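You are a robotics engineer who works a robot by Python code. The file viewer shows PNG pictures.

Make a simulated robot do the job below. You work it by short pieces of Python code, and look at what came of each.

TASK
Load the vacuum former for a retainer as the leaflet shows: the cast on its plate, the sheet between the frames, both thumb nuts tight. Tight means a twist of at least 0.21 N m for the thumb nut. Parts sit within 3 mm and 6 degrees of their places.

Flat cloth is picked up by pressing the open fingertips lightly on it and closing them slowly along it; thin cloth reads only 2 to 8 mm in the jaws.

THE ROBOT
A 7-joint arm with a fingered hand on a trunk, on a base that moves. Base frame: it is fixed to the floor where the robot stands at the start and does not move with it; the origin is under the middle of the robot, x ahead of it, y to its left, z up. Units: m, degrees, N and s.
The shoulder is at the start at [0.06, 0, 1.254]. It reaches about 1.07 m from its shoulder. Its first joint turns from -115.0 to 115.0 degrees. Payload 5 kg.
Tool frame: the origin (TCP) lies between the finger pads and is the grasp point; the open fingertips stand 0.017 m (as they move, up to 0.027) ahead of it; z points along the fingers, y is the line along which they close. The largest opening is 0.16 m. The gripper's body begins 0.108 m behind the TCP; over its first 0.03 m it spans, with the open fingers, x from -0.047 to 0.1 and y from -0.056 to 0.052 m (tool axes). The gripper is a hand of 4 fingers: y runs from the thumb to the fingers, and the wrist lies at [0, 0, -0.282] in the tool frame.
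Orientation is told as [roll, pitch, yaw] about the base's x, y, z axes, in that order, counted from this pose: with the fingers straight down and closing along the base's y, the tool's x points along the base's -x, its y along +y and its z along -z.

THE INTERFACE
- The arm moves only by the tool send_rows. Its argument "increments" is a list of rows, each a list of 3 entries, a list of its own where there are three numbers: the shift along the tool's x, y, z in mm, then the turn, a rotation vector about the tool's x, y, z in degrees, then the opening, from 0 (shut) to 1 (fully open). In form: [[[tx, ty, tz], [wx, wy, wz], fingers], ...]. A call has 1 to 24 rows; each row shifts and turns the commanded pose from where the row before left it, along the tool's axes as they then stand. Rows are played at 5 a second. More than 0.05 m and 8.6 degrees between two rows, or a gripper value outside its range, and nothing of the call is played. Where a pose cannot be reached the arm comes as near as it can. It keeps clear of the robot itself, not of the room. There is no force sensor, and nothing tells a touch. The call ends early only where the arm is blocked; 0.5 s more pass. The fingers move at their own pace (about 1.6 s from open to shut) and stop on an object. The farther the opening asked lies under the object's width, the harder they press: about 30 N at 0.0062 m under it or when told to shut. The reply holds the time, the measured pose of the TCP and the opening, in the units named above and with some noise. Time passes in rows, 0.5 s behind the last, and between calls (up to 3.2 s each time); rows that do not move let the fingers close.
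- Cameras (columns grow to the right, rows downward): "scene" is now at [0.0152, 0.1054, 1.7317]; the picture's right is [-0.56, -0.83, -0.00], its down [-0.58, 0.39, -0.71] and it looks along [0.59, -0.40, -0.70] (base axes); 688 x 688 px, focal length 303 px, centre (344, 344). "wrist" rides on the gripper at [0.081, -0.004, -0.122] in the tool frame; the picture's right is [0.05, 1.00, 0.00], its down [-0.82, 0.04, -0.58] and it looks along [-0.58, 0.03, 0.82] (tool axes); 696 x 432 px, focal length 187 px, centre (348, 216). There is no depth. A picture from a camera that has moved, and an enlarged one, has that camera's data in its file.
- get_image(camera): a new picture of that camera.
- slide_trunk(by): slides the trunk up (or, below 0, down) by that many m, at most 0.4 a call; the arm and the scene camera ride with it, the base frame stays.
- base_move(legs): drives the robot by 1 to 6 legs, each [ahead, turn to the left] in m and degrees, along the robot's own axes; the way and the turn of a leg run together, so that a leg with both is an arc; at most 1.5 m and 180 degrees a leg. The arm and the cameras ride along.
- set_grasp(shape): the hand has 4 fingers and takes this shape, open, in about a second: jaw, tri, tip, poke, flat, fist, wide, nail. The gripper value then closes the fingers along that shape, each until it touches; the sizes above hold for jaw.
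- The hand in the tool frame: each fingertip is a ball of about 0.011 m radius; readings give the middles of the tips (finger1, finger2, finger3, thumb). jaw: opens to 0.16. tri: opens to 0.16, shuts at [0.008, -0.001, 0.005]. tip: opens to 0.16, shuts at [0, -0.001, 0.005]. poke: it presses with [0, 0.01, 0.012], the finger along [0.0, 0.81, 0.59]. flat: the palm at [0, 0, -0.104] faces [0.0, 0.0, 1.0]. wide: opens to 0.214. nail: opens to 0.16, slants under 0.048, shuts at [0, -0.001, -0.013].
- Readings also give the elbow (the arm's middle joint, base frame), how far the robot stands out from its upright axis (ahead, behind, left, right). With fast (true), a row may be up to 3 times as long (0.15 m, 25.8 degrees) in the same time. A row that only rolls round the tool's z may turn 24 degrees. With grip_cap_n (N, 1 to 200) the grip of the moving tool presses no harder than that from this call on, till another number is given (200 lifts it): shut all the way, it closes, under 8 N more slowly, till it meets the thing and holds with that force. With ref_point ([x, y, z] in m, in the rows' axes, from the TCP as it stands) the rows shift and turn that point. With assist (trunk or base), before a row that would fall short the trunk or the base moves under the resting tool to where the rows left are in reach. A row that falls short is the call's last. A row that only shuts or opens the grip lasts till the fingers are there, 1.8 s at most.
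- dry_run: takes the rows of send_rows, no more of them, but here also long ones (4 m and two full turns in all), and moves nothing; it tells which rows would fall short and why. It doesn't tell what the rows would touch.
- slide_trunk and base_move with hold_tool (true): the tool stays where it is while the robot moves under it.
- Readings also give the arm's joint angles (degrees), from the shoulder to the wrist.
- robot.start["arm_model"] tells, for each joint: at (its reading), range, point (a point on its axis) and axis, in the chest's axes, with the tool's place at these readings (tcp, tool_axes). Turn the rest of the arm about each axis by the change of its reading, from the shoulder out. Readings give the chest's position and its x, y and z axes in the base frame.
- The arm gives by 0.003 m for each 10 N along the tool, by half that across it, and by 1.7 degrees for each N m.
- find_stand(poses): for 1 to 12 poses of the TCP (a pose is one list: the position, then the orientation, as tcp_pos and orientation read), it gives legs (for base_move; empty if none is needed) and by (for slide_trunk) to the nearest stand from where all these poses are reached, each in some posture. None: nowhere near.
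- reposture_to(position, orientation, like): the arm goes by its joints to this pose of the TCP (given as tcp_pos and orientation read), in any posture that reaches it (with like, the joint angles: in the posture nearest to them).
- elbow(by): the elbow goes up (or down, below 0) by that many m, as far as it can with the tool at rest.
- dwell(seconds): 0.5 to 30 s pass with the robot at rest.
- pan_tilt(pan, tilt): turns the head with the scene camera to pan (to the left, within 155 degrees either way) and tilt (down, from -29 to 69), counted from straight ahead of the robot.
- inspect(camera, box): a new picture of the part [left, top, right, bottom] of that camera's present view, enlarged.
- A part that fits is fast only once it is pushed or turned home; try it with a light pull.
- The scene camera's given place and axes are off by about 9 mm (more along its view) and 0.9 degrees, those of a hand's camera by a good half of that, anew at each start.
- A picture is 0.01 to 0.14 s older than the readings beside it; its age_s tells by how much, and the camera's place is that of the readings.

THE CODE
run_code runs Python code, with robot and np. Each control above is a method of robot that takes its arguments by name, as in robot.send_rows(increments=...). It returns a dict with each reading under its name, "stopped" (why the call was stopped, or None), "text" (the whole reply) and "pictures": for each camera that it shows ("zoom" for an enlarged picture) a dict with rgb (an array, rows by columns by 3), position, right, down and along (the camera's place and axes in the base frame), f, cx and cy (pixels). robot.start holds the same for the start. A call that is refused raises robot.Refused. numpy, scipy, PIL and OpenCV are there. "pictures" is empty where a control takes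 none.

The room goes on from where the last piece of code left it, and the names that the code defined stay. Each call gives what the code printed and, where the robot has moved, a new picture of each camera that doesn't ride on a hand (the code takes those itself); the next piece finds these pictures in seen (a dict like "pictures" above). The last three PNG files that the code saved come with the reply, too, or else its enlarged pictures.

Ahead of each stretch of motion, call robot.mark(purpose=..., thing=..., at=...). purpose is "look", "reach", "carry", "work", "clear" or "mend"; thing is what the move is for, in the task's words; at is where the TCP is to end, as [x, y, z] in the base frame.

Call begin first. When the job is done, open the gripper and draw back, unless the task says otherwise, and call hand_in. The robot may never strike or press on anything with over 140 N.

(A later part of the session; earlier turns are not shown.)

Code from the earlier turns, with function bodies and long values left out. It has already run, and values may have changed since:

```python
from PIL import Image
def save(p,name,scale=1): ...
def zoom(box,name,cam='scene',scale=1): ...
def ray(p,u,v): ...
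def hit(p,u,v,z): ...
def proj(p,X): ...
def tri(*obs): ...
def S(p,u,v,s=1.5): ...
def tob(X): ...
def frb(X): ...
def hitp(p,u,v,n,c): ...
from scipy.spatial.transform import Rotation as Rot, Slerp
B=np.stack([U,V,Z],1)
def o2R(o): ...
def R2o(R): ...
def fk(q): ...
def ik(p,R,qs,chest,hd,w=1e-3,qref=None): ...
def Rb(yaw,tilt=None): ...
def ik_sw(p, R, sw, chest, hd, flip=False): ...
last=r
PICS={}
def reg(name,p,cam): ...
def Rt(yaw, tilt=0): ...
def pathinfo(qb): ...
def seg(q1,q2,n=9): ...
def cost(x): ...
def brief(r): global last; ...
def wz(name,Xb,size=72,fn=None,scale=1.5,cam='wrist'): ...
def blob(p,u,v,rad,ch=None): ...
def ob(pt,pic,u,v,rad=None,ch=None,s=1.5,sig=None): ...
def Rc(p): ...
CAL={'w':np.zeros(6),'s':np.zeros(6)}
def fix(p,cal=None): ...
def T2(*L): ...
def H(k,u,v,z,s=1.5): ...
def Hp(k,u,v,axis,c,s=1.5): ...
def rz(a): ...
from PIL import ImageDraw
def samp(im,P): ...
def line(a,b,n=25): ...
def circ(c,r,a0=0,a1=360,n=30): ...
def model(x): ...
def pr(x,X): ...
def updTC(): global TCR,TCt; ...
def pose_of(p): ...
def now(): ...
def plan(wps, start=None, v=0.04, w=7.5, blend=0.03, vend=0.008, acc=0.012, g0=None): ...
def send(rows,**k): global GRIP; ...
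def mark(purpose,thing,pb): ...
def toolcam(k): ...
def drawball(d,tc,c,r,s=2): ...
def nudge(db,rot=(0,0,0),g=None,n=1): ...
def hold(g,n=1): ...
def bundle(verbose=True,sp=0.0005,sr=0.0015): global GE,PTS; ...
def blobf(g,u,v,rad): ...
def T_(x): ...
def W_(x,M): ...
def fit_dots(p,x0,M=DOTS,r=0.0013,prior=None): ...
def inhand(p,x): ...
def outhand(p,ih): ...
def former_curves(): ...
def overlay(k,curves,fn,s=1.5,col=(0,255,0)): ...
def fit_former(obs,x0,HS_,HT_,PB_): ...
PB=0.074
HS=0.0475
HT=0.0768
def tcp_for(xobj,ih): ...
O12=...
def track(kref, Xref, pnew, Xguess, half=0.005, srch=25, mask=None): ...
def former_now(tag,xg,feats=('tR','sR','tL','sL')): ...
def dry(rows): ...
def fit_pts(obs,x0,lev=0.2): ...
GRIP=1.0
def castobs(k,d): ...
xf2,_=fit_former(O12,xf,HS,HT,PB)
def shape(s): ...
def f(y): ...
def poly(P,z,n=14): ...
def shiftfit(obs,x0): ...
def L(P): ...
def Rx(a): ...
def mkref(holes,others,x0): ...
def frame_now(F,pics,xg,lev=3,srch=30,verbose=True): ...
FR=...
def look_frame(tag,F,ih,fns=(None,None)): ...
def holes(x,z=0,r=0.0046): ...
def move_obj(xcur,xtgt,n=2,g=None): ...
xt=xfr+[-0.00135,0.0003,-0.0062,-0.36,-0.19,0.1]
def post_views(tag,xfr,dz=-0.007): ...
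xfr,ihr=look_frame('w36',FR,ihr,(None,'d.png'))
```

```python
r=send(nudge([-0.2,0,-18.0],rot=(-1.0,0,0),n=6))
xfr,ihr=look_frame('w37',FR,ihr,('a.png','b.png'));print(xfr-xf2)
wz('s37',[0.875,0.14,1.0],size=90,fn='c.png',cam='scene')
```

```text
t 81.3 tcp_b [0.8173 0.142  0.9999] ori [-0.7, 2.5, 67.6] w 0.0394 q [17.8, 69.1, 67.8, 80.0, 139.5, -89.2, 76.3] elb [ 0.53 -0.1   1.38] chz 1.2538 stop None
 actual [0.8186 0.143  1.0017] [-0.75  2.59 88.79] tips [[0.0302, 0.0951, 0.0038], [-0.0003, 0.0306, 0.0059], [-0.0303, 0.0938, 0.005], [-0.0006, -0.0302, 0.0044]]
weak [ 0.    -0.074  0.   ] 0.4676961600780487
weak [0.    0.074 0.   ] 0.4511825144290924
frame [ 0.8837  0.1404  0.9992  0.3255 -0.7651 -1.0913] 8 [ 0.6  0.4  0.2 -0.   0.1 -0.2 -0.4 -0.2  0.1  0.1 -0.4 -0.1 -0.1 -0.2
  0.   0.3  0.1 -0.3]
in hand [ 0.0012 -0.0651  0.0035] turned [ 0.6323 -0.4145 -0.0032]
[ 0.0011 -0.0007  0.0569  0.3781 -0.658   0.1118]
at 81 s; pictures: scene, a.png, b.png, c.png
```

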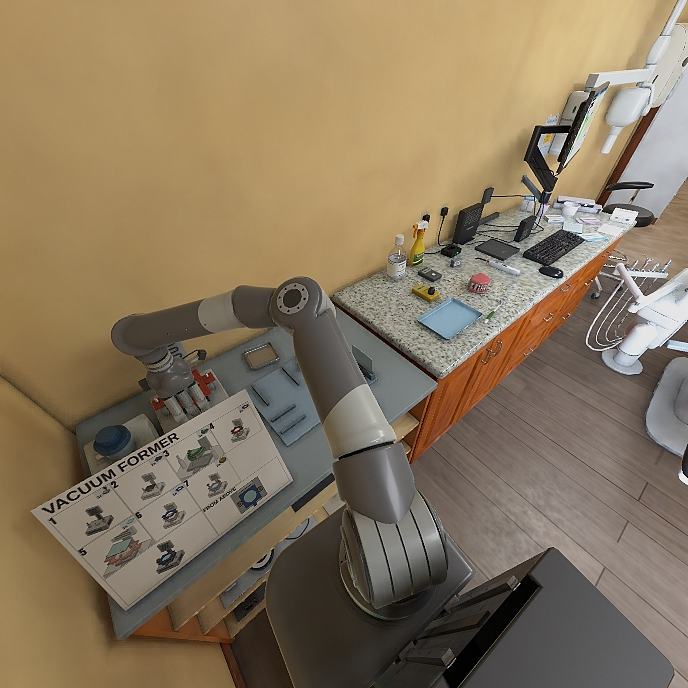

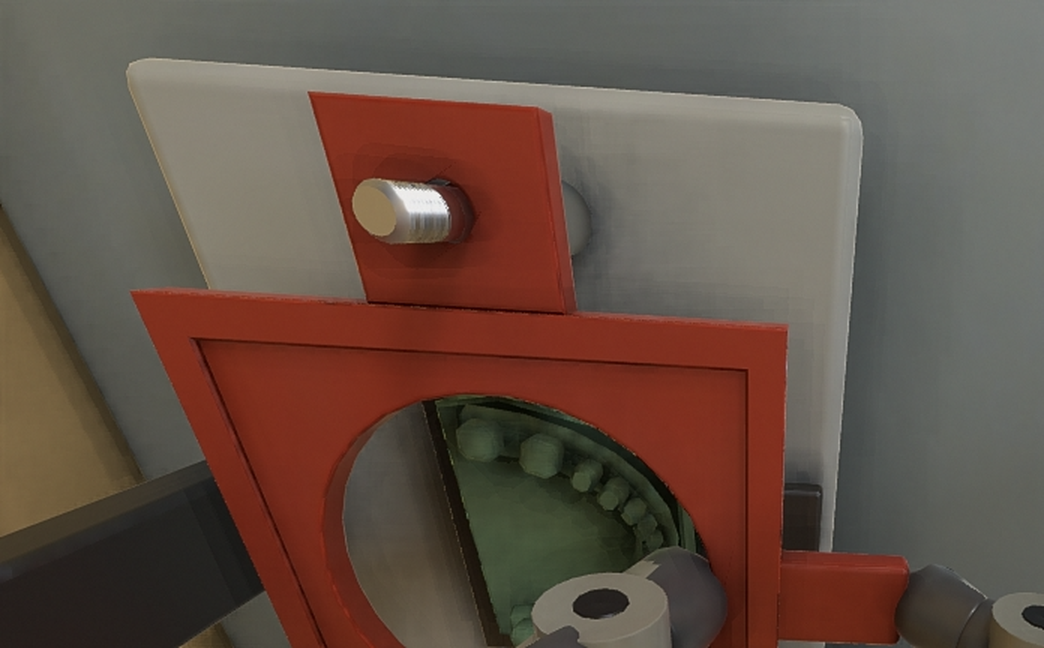

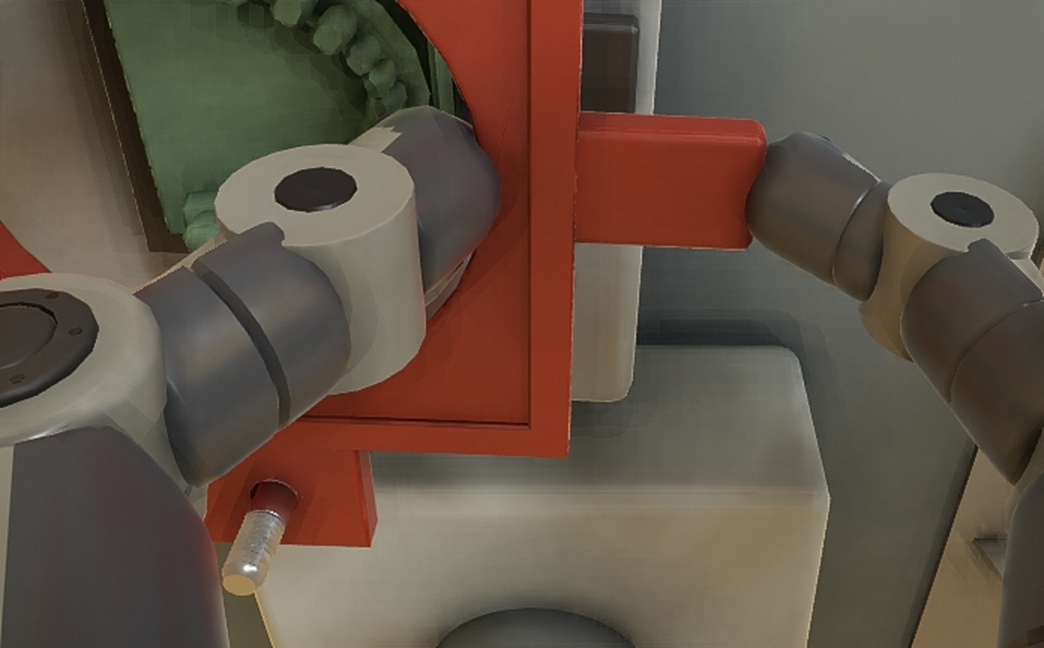

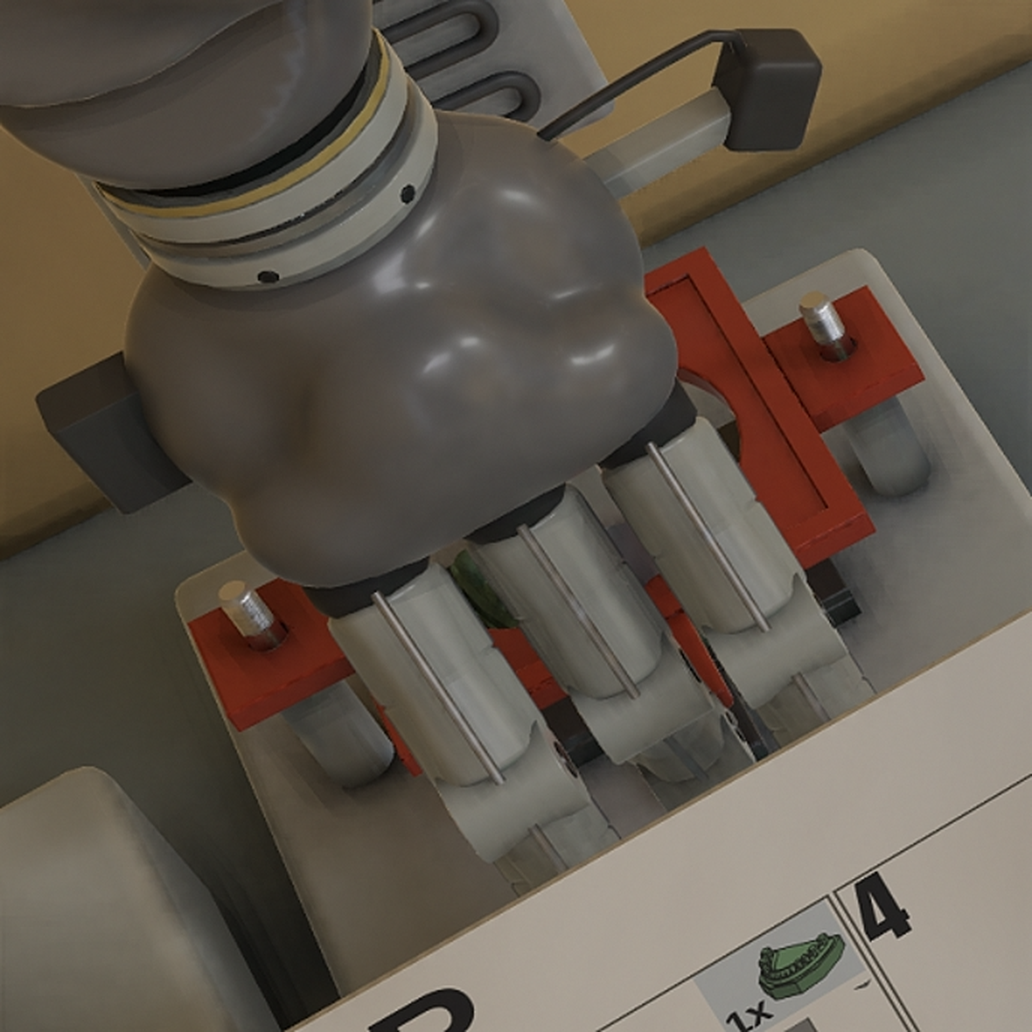

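```python
mark('clear','red frame',[0.815,0.14,1.06])
r=send(hold(0.335,1))
xfr,_=look_frame('w38',FR,ihr,('a.png','b.png'));print(xfr-xf2)
```

```text
t 82.8 tcp_b [0.8172 0.142  0.9997] ori [-0.7, 2.3, 67.6] w 0.0534 q [17.9, 69.2, 67.9, 80.1, 139.4, -89.0, 76.2] elb [ 0.53 -0.11  1.38] chz 1.2538 stop None
 actual [0.8175 0.1433 1.0008] [-0.7   2.27 88.78] tips [[0.0294, 0.1228, -0.014], [0.0006, 0.0366, 0.0056], [-0.0294, 0.1235, -0.0136], [0.0003, -0.0387, 0.0035]]
weak [ 0.    -0.074  0.   ] 0.44698429107666016
weak [0.    0.074 0.   ] 0.5232958793640137
frame [ 0.8828  0.1405  0.9977  0.1212 -0.0521 -1.1206] 8 [ 0.5  0.6  0.4  0.   0.3 -0.3 -0.2 -0.2 -0.2  0.  -0.4 -0.1 -0.1 -0.3
 -0.2  0.3  0.  -0. ]
in hand [ 0.0012 -0.0652  0.0039] turned [-0.6631  0.5424 -0.0265]
[ 0.0002 -0.0005  0.0554  0.1653  0.0609  0.0923]
at 83 s; pictures: scene, a.png, b.png
```

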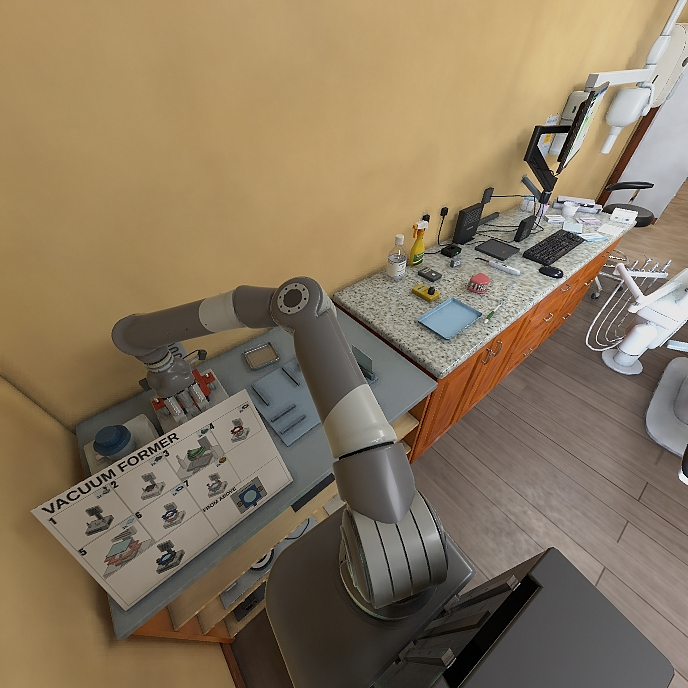

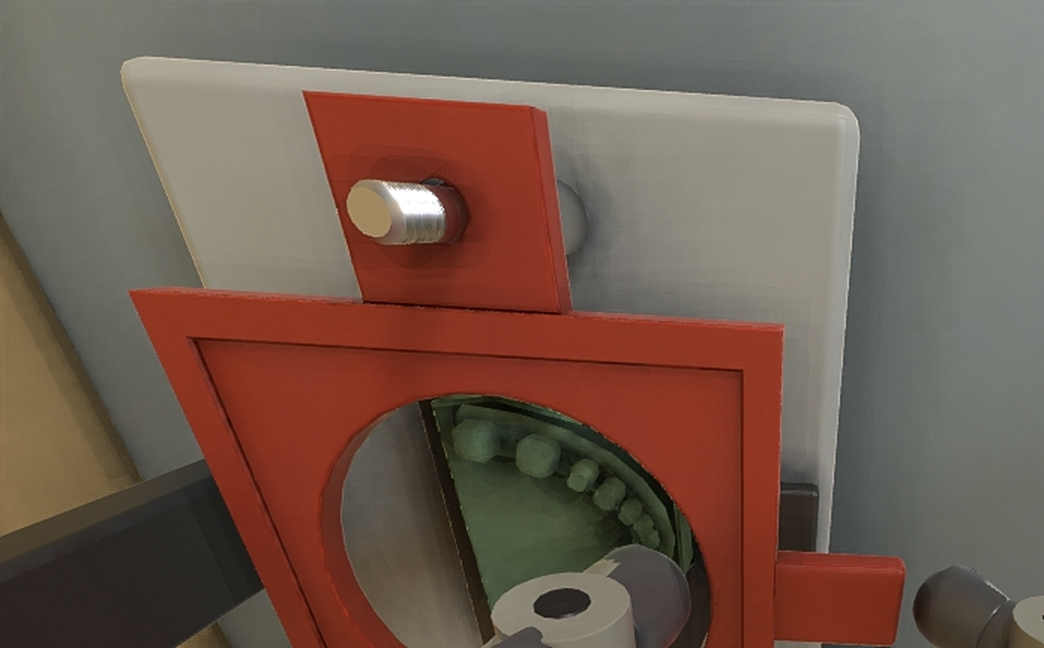

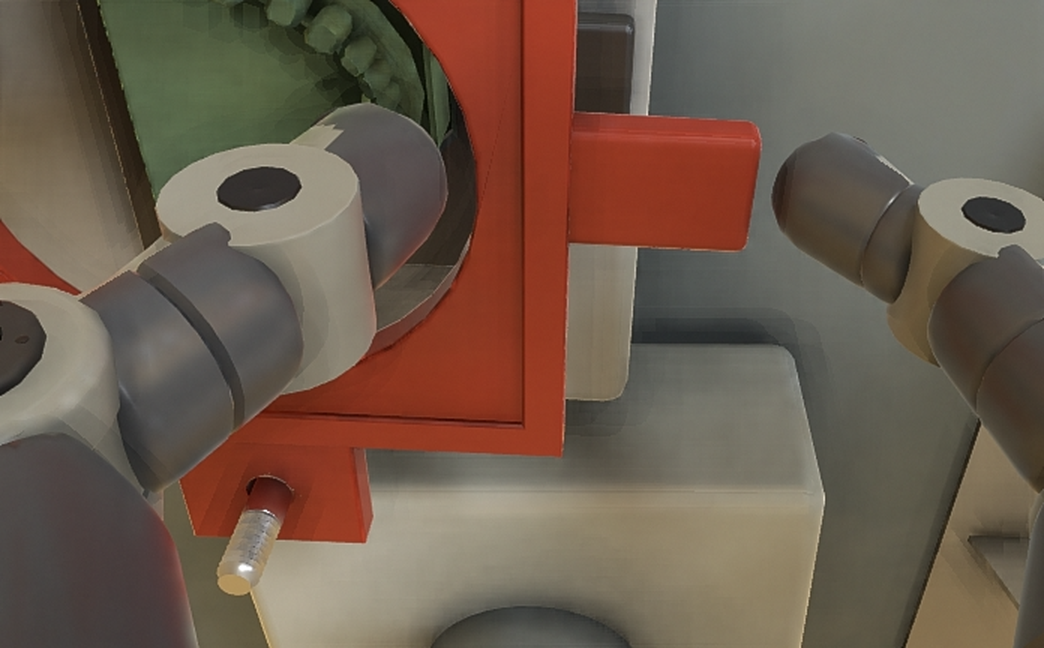

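```python
xred=xfr.copy()
print('top back',T2(('A3',604,215),('w2a',396,202),('s17',918,188),('wz0',292,388)))
print('top front',T2(('A3',785,352),('wz0',333,308),('w21',174,411)))
print('holder FL top',T2(('A3',773,497),('w2a',838,144)),'BL top',T2(('A3',578,346),('w2a',528,200),('w16b',304,578)))
print('sheet at holder',Hp('A3',780,483,0,0.6065),Hp('A3',605,343,0,0.7062))
o=fix(PICS['w2a']);print('w2a cam',tob(o['position']),[H('w2a',*q,z_) for q,z_ in[((396,202),0.99),((817,117),0.915)]])
Rs=Rt(90.4,65);ps=np.array([0.6562,-0.380,0.962])-tob(Rs@np.array([0,-0.001,0.005]))
pre=ps-tob(Rs[:,2])*0.045
t,R=now();tb=tob(t)
WP=[(tb+[0,0,0.03],Rb(89),0.34),([0.81,0.10,1.065],Rb(89),0.4),([0.80,-0.06,1.07],Rt(90,12),0.5),([0.70,-0.24,1.04],Rt(90,48),0.75),(pre,Rs,0.76)]
rows,tr=plan(WP,v=0.04,blend=0.015,acc=0.01,vend=0.008);print(tr);dry(rows)
```

```text
top back (array([ 0.7063, -0.3795,  0.9883]), [0.2, 0.6, 0.2, 0.3])
top front (array([ 0.6071, -0.3804,  0.9896]), [0.8, 2.0, 2.5])
holder FL top (array([ 0.6002, -0.3745,  0.9172]), [1.0, 1.0]) BL top (array([ 0.7195, -0.375 ,  0.8964]), [6.8, 4.9, 9.8])
sheet at holder [ 0.6065 -0.3834  0.9138] [ 0.7062 -0.3805  0.9148]
w2a cam [ 0.4752 -0.3777  1.2526] [array([ 0.7042, -0.3799,  0.99  ]), array([ 0.605 , -0.3836,  0.915 ])]
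[[ 0.8175  0.1433  1.0106]
 [ 0.817   0.1402  1.0288]
 [ 0.8136  0.1206  1.0487]
 [ 0.8092  0.087   1.0653]
 [ 0.8067  0.0477  1.0666]
 [ 0.8043  0.0083  1.0679]
 [ 0.8018 -0.0311  1.0691]
 [ 0.7947 -0.069   1.0684]
 [ 0.776  -0.1032  1.0628]
 [ 0.757  -0.1373  1.0571]
 [ 0.7381 -0.1715  1.0514]
 [ 0.7191 -0.2056  1.0457]
 [ 0.7016 -0.2375  1.0394]
 [ 0.689  -0.2631  1.0261]
 [ 0.6791 -0.284   1.0136]
 [ 0.6711 -0.3007  1.0036]
 [ 0.6651 -0.3134  0.9959]
 [ 0.6609 -0.3222  0.9907]
 [ 0.6579 -0.3284  0.9869]
 [ 0.6549 -0.3347  0.9831]]
20 every row is in reach
fingertips at the last pose, as now bent (base frame): [[0.374, -0.505, 1.016], [0.452, -0.541, 0.981], [0.382, -0.481, 0.962], [0.524, -0.566, 0.982]]
at 83 s; pictures: scene
```

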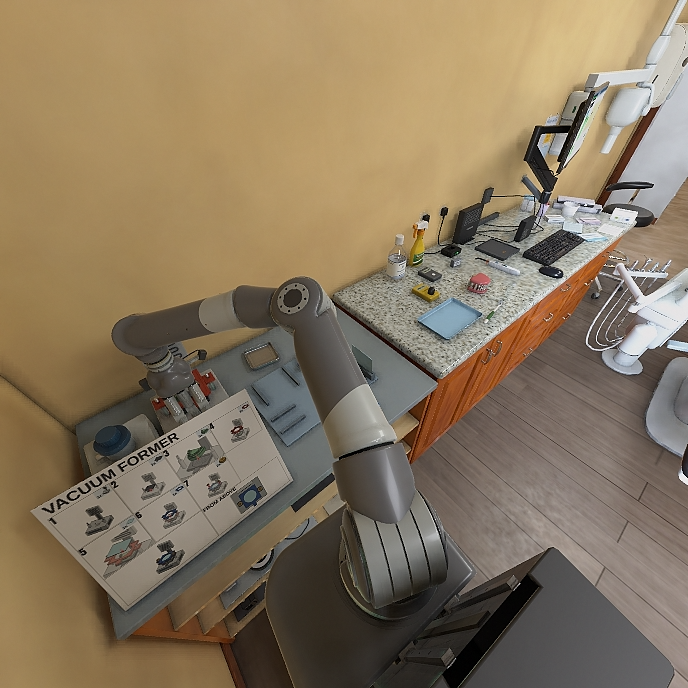

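```python
mark('clear','red frame',[0.812,0.115,1.06])
rows,tr=plan([(tb+[0,0,0.03],Rb(89),0.34),([0.812,0.115,1.06],Rb(89),0.38)],v=0.025,blend=0.012,acc=0.009,vend=0.02);send(rows)
mark('reach','sheet',ps)
WP=[([0.80,-0.06,1.07],Rt(90,6),0.5),([0.70,-0.27,1.05],Rt(90,42),0.75),(pre,Rs,0.76)]
rows,tr=plan(WP,v=0.04,blend=0.02,acc=0.016,vend=0.006);print(len(rows));r=send(rows)
save(reg('w39',robot.get_image(camera='wrist')['pictures']['wrist'],'w'),'a.png',1.5)
wz('w39a',[0.656,-0.38,0.955],size=190,fn='b.png')
wz('s39',[0.875,0.14,1.0],size=80,fn='c.png',cam='scene')
```

```text
t 84.1 tcp_b [0.8116 0.1141 1.0618] ori [-0.2, -0.2, 67.6] w 0.0598 q [23.9, 64.9, 72.3, 81.6, 145.7, -92.6, 73.4] elb [ 0.51 -0.13  1.41] chz 1.2543 stop None
 actual [0.8128 0.1137 1.0617] [-0.15 -0.18 88.74] tips [[0.0304, 0.1239, -0.0138], [0.0003, 0.0411, 0.0054], [-0.0294, 0.1235, -0.0136], [0.0002, -0.0423, 0.0047]]
18
t 88.2 tcp_b [ 0.6545 -0.3347  0.9837] ori [-0.2, 65.2, 69.4] w 0.121 q [37.5, 60.8, 38.3, 112.2, 104.1, -110.7, 101.2] elb [ 0.46 -0.22  1.42] chz 1.2543 stop None
 actual [ 0.6547 -0.3329  0.9839] [-0.16 65.23 90.45] tips [[0.0304, 0.1239, -0.0138], [-0.0006, 0.0712, 0.0071], [-0.0294, 0.1235, -0.0136], [0.0001, -0.0731, 0.0035]]
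at 88 s; pictures: scene, a.png, b.png, c.png
```

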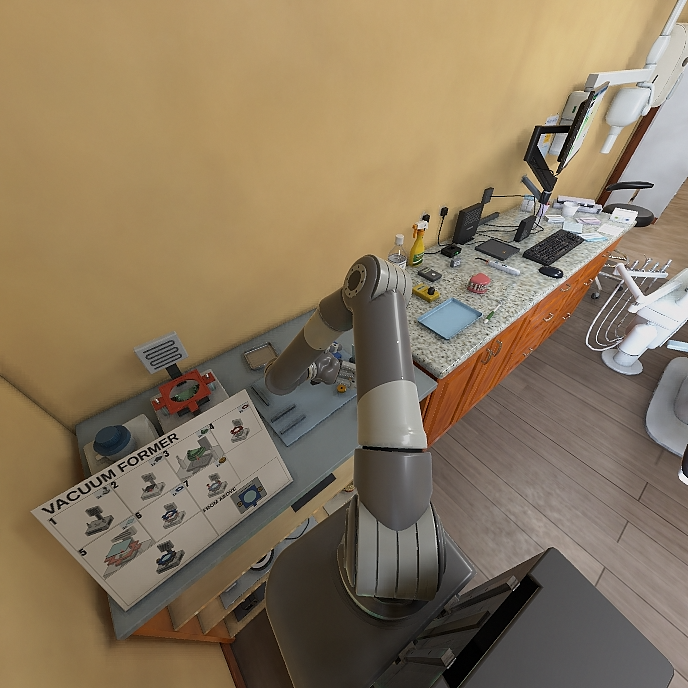

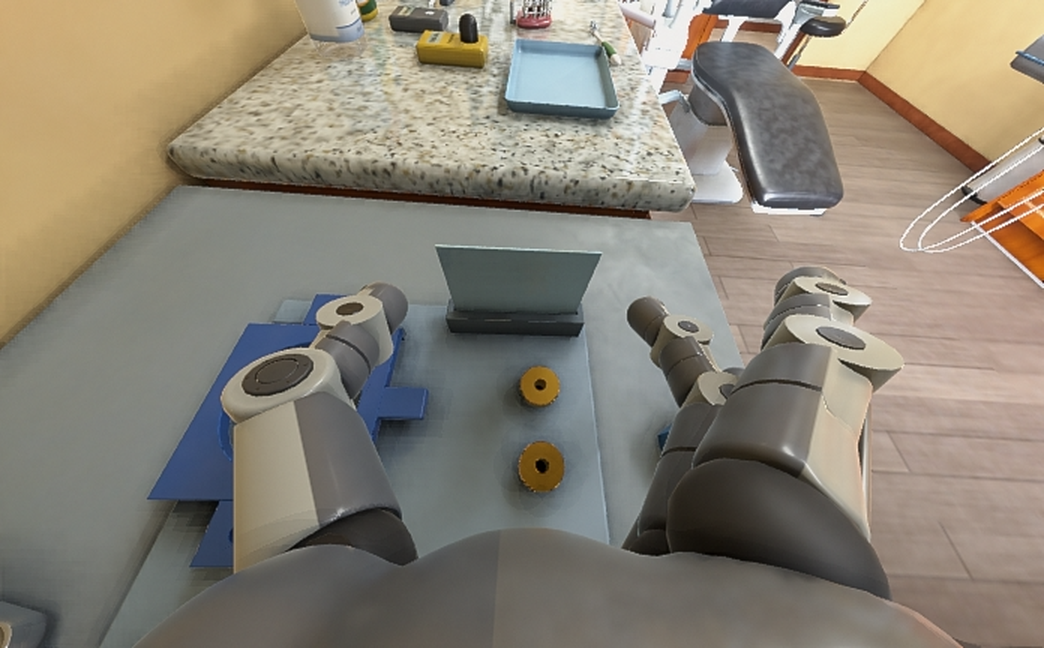

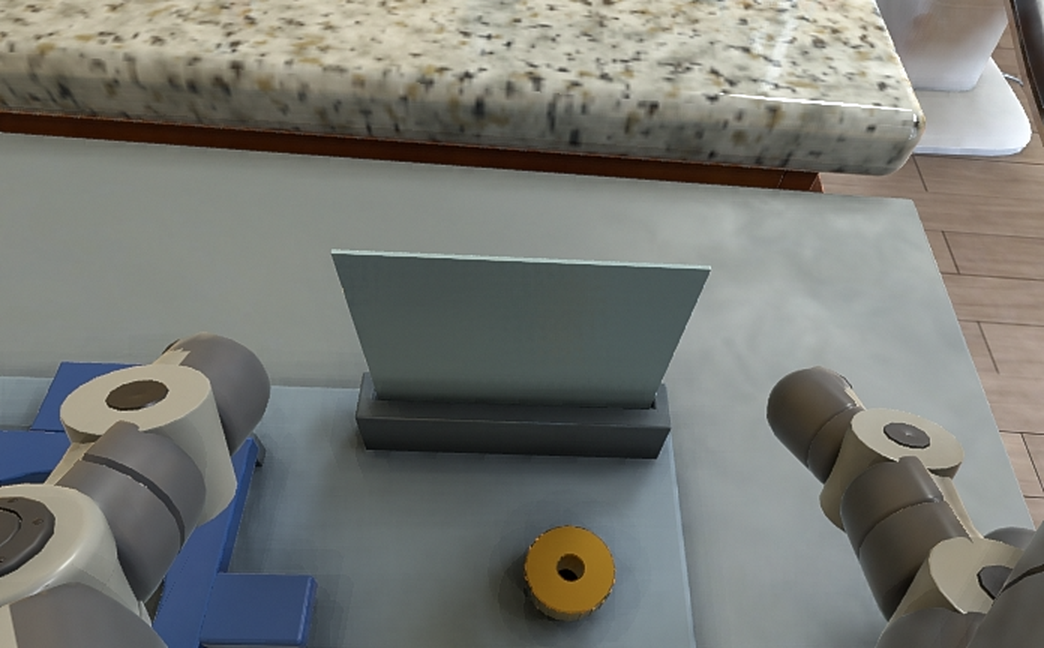

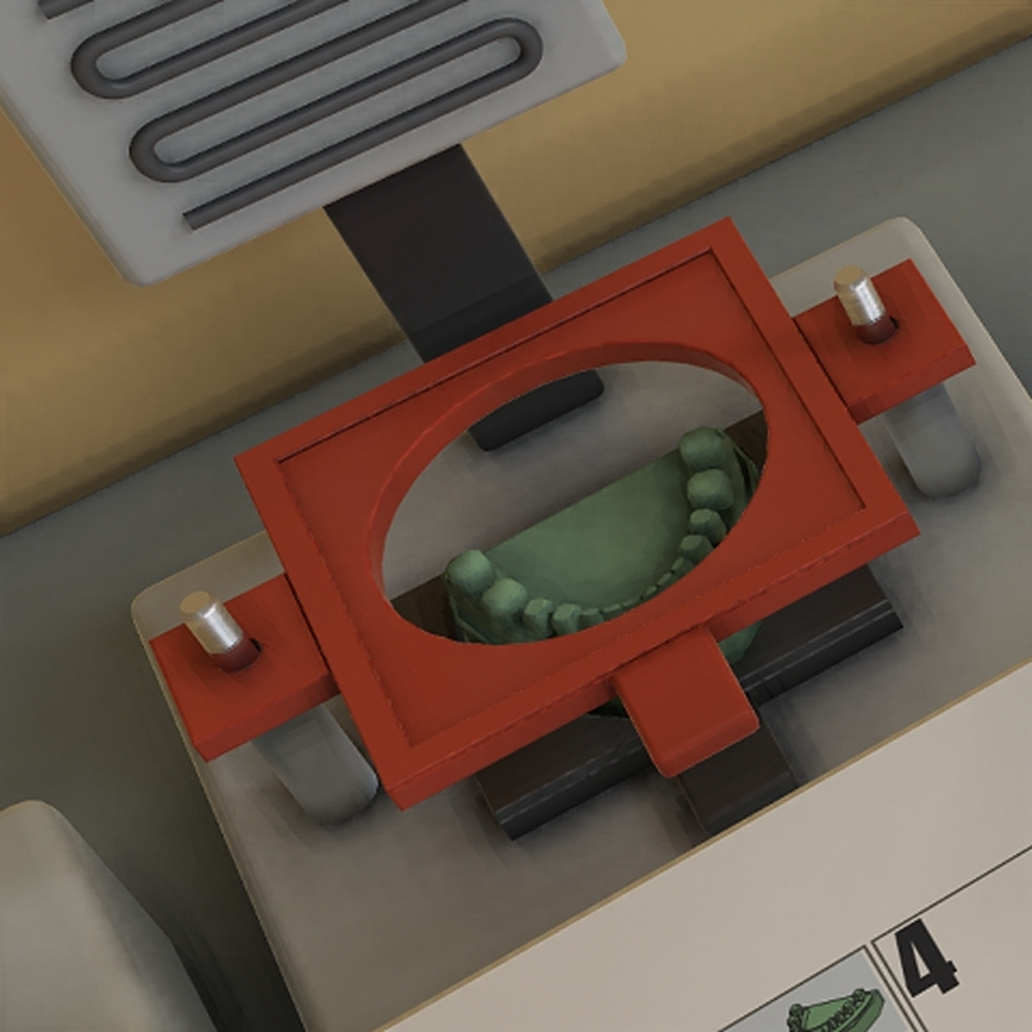

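```python
ob('shB','w39a',332,251,sig=0.8);ob('shF','w39a',710,268,sig=0.8);ob('nutR','w39a',570,567,sig=0.8);ob('nutL','w39',541,465.5,sig=0.5);ob('bBL','w39',148,497,sig=0.8)
ob('shB','s17',918,188);ob('nutL','w18a',289,188);ob('nutL','w19a',164,146,sig=1.2);ob('redR','w18a',977,393);ob('redR','w30a',426,202);ob('redL','w30b',271,482)
old=dict(CAL);bundle(False)
for n in('shB','shF','nutR','nutL','blueL','blueR','postR','postL','redR','redL'):print(n,PTS[n])
print(GE['w39a'][:3]*1e3,np.degrees(GE['w39a'][3:]))
print('sheet lower',Hp('w39a',377,400,0,PTS['shB'][0]),Hp('w39a',652,406,0,PTS['shF'][0]),H('w39a',377,400,0.916),H('w39a',652,406,0.916))
im=Image.fromarray(PICS['w39a']['rgb']).resize((1392,864),Image.LANCZOS);d=ImageDraw.Draw(im);tc=toolcam('w39a')
for c,r_ in zip(last['fingertips'],(.0097,.0097,.0097,.012)): drawball(d,tc,c,r_)
im.save('b.png')
```

```text
w [ 1.3776 -1.2781 -0.0742] [ 0.1081  0.0516 -0.1629] sd [0.3333 0.4394 0.5654] s [ 2.3647 11.1693 -3.4744] [ 0.1713 -0.6247  0.4547] rms 0.5211673855125758
shB [ 0.7069 -0.3793  0.9859]
shF [ 0.6072 -0.38    0.988 ]
nutR [ 0.6354 -0.3236  0.9024]
nutL [ 0.6343 -0.2686  0.902 ]
blueL [ 0.8043 -0.2288  0.9085]
blueR [ 0.8074 -0.3767  0.9088]
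postR [0.8806 0.0671 1.0177]
postL [0.8836 0.2147 1.0179]
redR [ 0.803  -0.1808  0.9088]
redL [ 0.7997 -0.0331  0.9087]
[-0.2382 -0.2503 -0.8656] [ 0.0041 -0.0156 -0.0563]
sheet lower [ 0.7069 -0.3815  0.9091] [ 0.6072 -0.3799  0.9176] [ 0.7052 -0.3772  0.916 ] [ 0.6068 -0.381   0.916 ]
at 88 s; pictures: b.png
```

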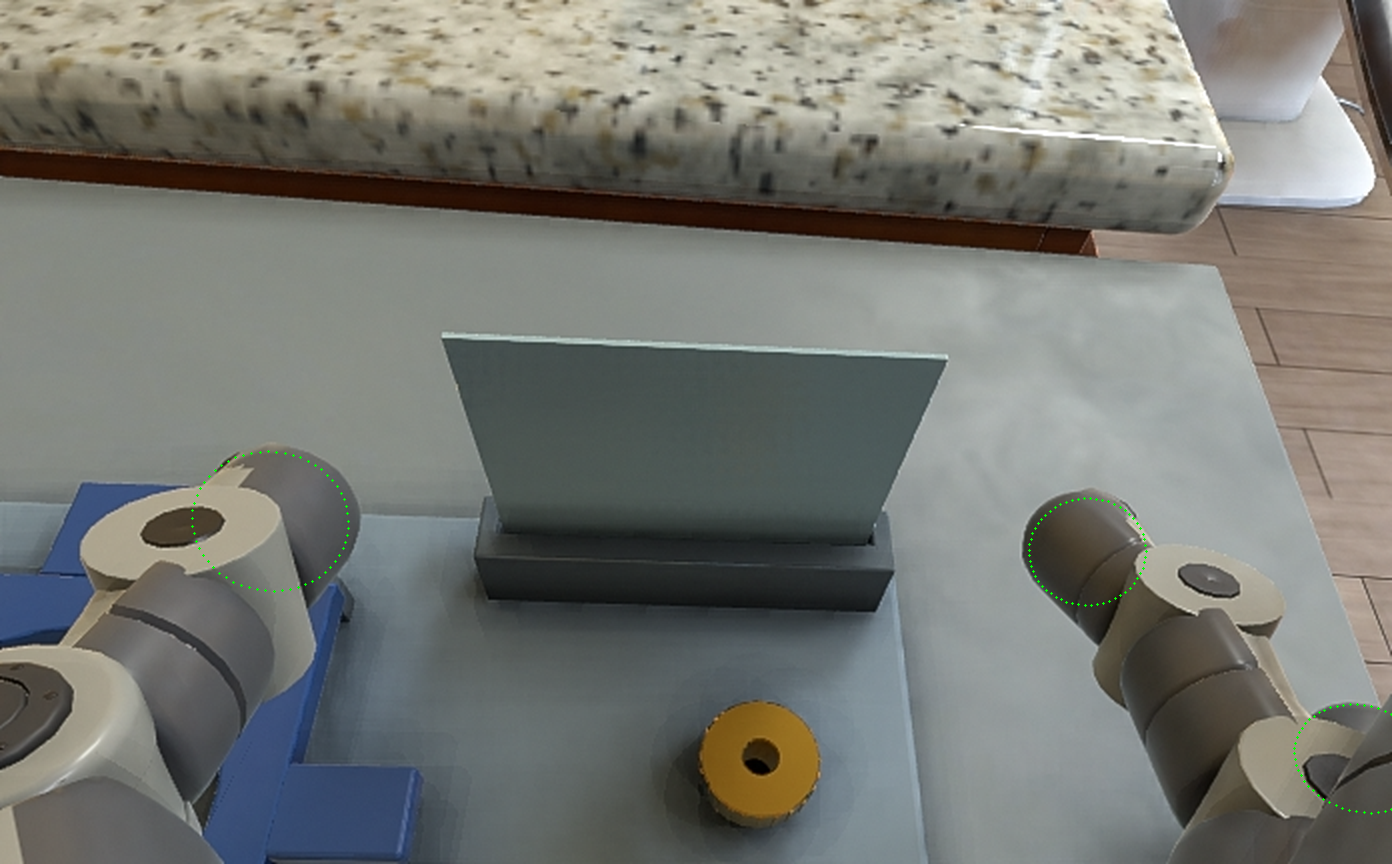

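```python
xf2,res=fit_former(O12,xf2,HS,HT,PB);print(xf2)
ps=np.array([0.657,-0.3799,0.959])-tob(Rs@np.array([0,-0.001,0.0052]));print(ps)
rows,tr=plan([(ps,Rs,0.725)],v=0.012,acc=0.004,vend=0.003);r=send(rows)
t,R=now();print([tob(t+R@np.array(last['fingertips'][i])) for i in(1,3)])
wz('w40a',[0.656,-0.38,0.955],size=150,fn='b.png')
```

```text
[ 0.8824  0.1414  0.9409 -0.0669 -0.0931 -1.1762]
[ 0.656  -0.3752  0.9612]
t 90.1 tcp_b [ 0.6571 -0.3773  0.9591] ori [0.9, 64.9, 70.2] w 0.1169 q [40.9, 63.9, 37.0, 108.5, 97.8, -107.2, 96.8] elb [ 0.45 -0.24  1.4 ] chz 1.2521 stop None
 actual [ 0.6573 -0.3754  0.9618] [ 0.79 64.92 91.21] tips [[0.0302, 0.1245, -0.015], [-0.0001, 0.0686, 0.0061], [-0.0302, 0.1247, -0.0143], [0.0001, -0.071, 0.004]]
[array([ 0.5887, -0.3815,  0.9595]), array([ 0.7283, -0.3785,  0.9598])]
at 90 s; pictures: scene, b.png
```

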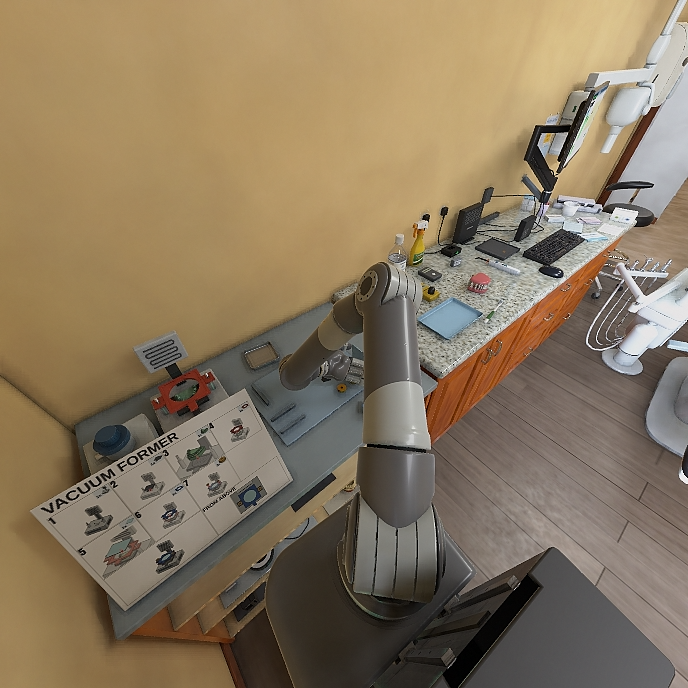

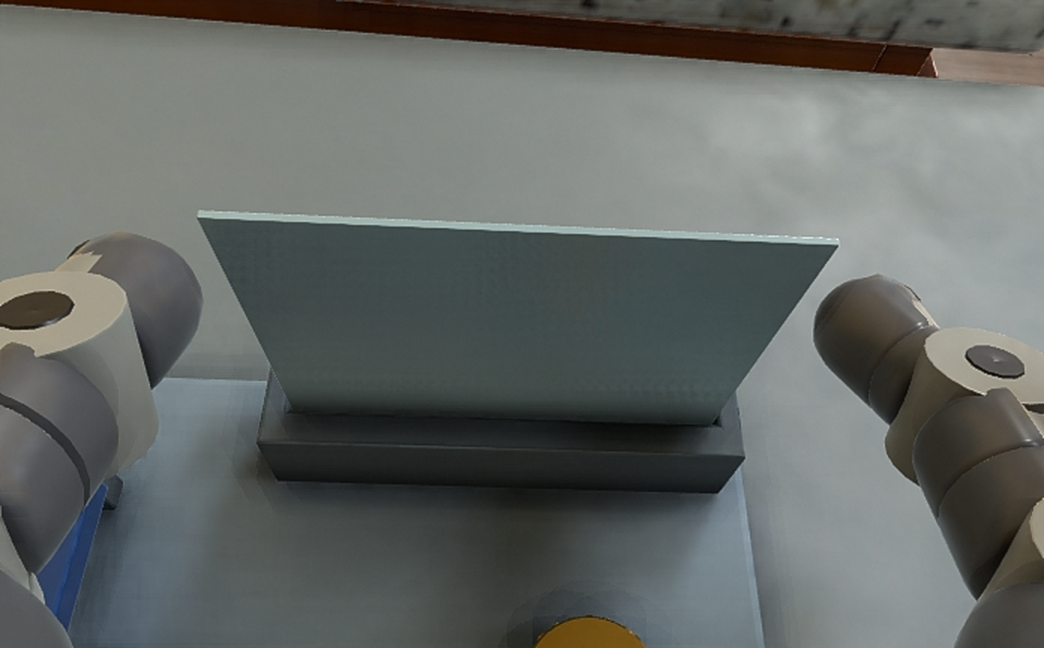

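```python
print(H('w40a',197,213,0.987),H('w40a',839,242,0.987))
r=send(hold(0.0,4),grip_cap_n=9)
wz('w41a',[0.656,-0.38,0.955],size=150,fn='b.png')
save(robot.get_image(camera='wrist')['pictures']['wrist'],'a.png',1.5)
```

```text
[ 0.7071 -0.3791  0.987 ] [ 0.6061 -0.3811  0.987 ]
t 92.6 tcp_b [ 0.657  -0.3769  0.9594] ori [1.2, 64.9, 70.4] w 0.094 q [40.9, 63.9, 37.1, 108.6, 97.7, -107.2, 96.8] elb [ 0.45 -0.24  1.39] chz 1.2521 stop None
 actual [ 0.657 -0.375  0.962] [ 0.86 64.91 91.35] tips [[0.0299, 0.0989, 0.0031], [0.0001, 0.0558, 0.0061], [-0.0294, 0.1012, 0.0038], [0.0002, -0.062, 0.0035]]
at 93 s; pictures: scene, b.png, a.png
```

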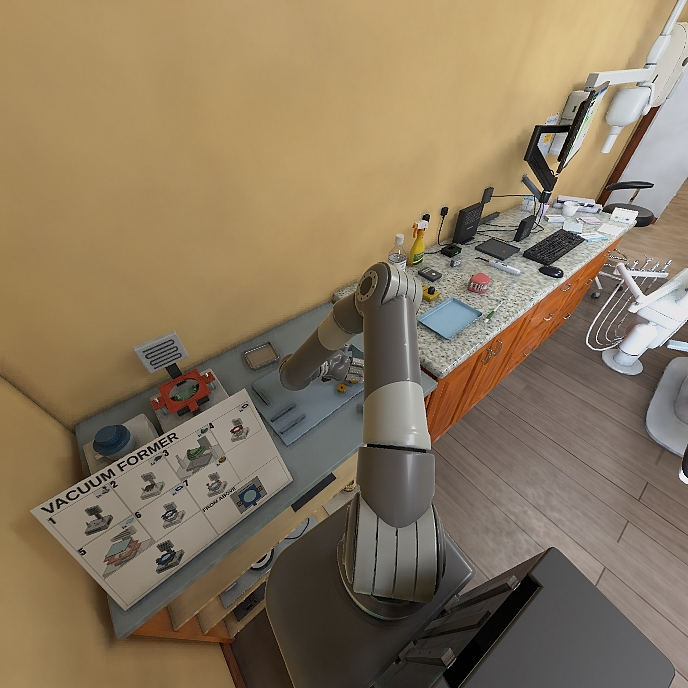

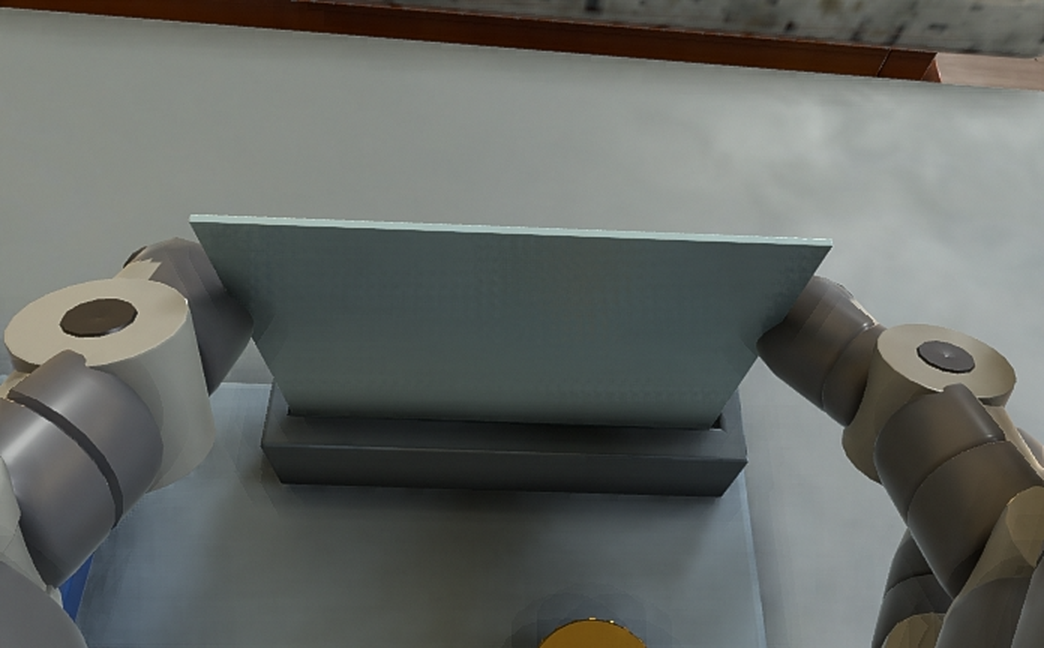

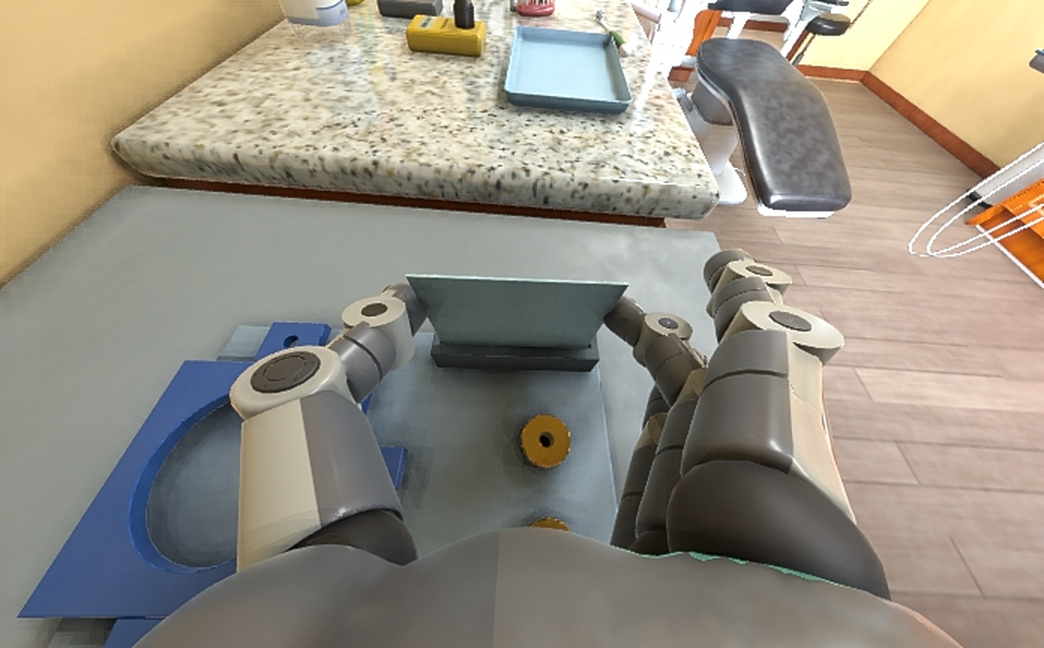

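```python
mark('carry','sheet',[0.86,0.141,1.016])
t,R=now();tb=tob(t)
rows,tr=plan([(tb+[-0.0005,0,0.055],R,0.0)],v=0.013,acc=0.004,vend=0.008);r=send(rows)
wz('w42a',[0.656,-0.38,1.0],size=150,fn='b.png')
```

```text
t 94.4 tcp_b [ 0.655  -0.3759  1.0151] ori [1.0, 64.7, 70.1] w 0.0928 q [43.4, 57.7, 40.5, 111.6, 100.6, -107.0, 93.3] elb [ 0.42 -0.23  1.43] chz 1.2544 stop None
 actual [ 0.6559 -0.3773  1.0168] [ 0.91 64.88 91.3 ] tips [[0.0304, 0.0948, 0.0038], [0.0001, 0.0558, 0.0061], [-0.0302, 0.1028, 0.0024], [0.0002, -0.062, 0.0035]]
at 94 s; pictures: scene, b.png
```

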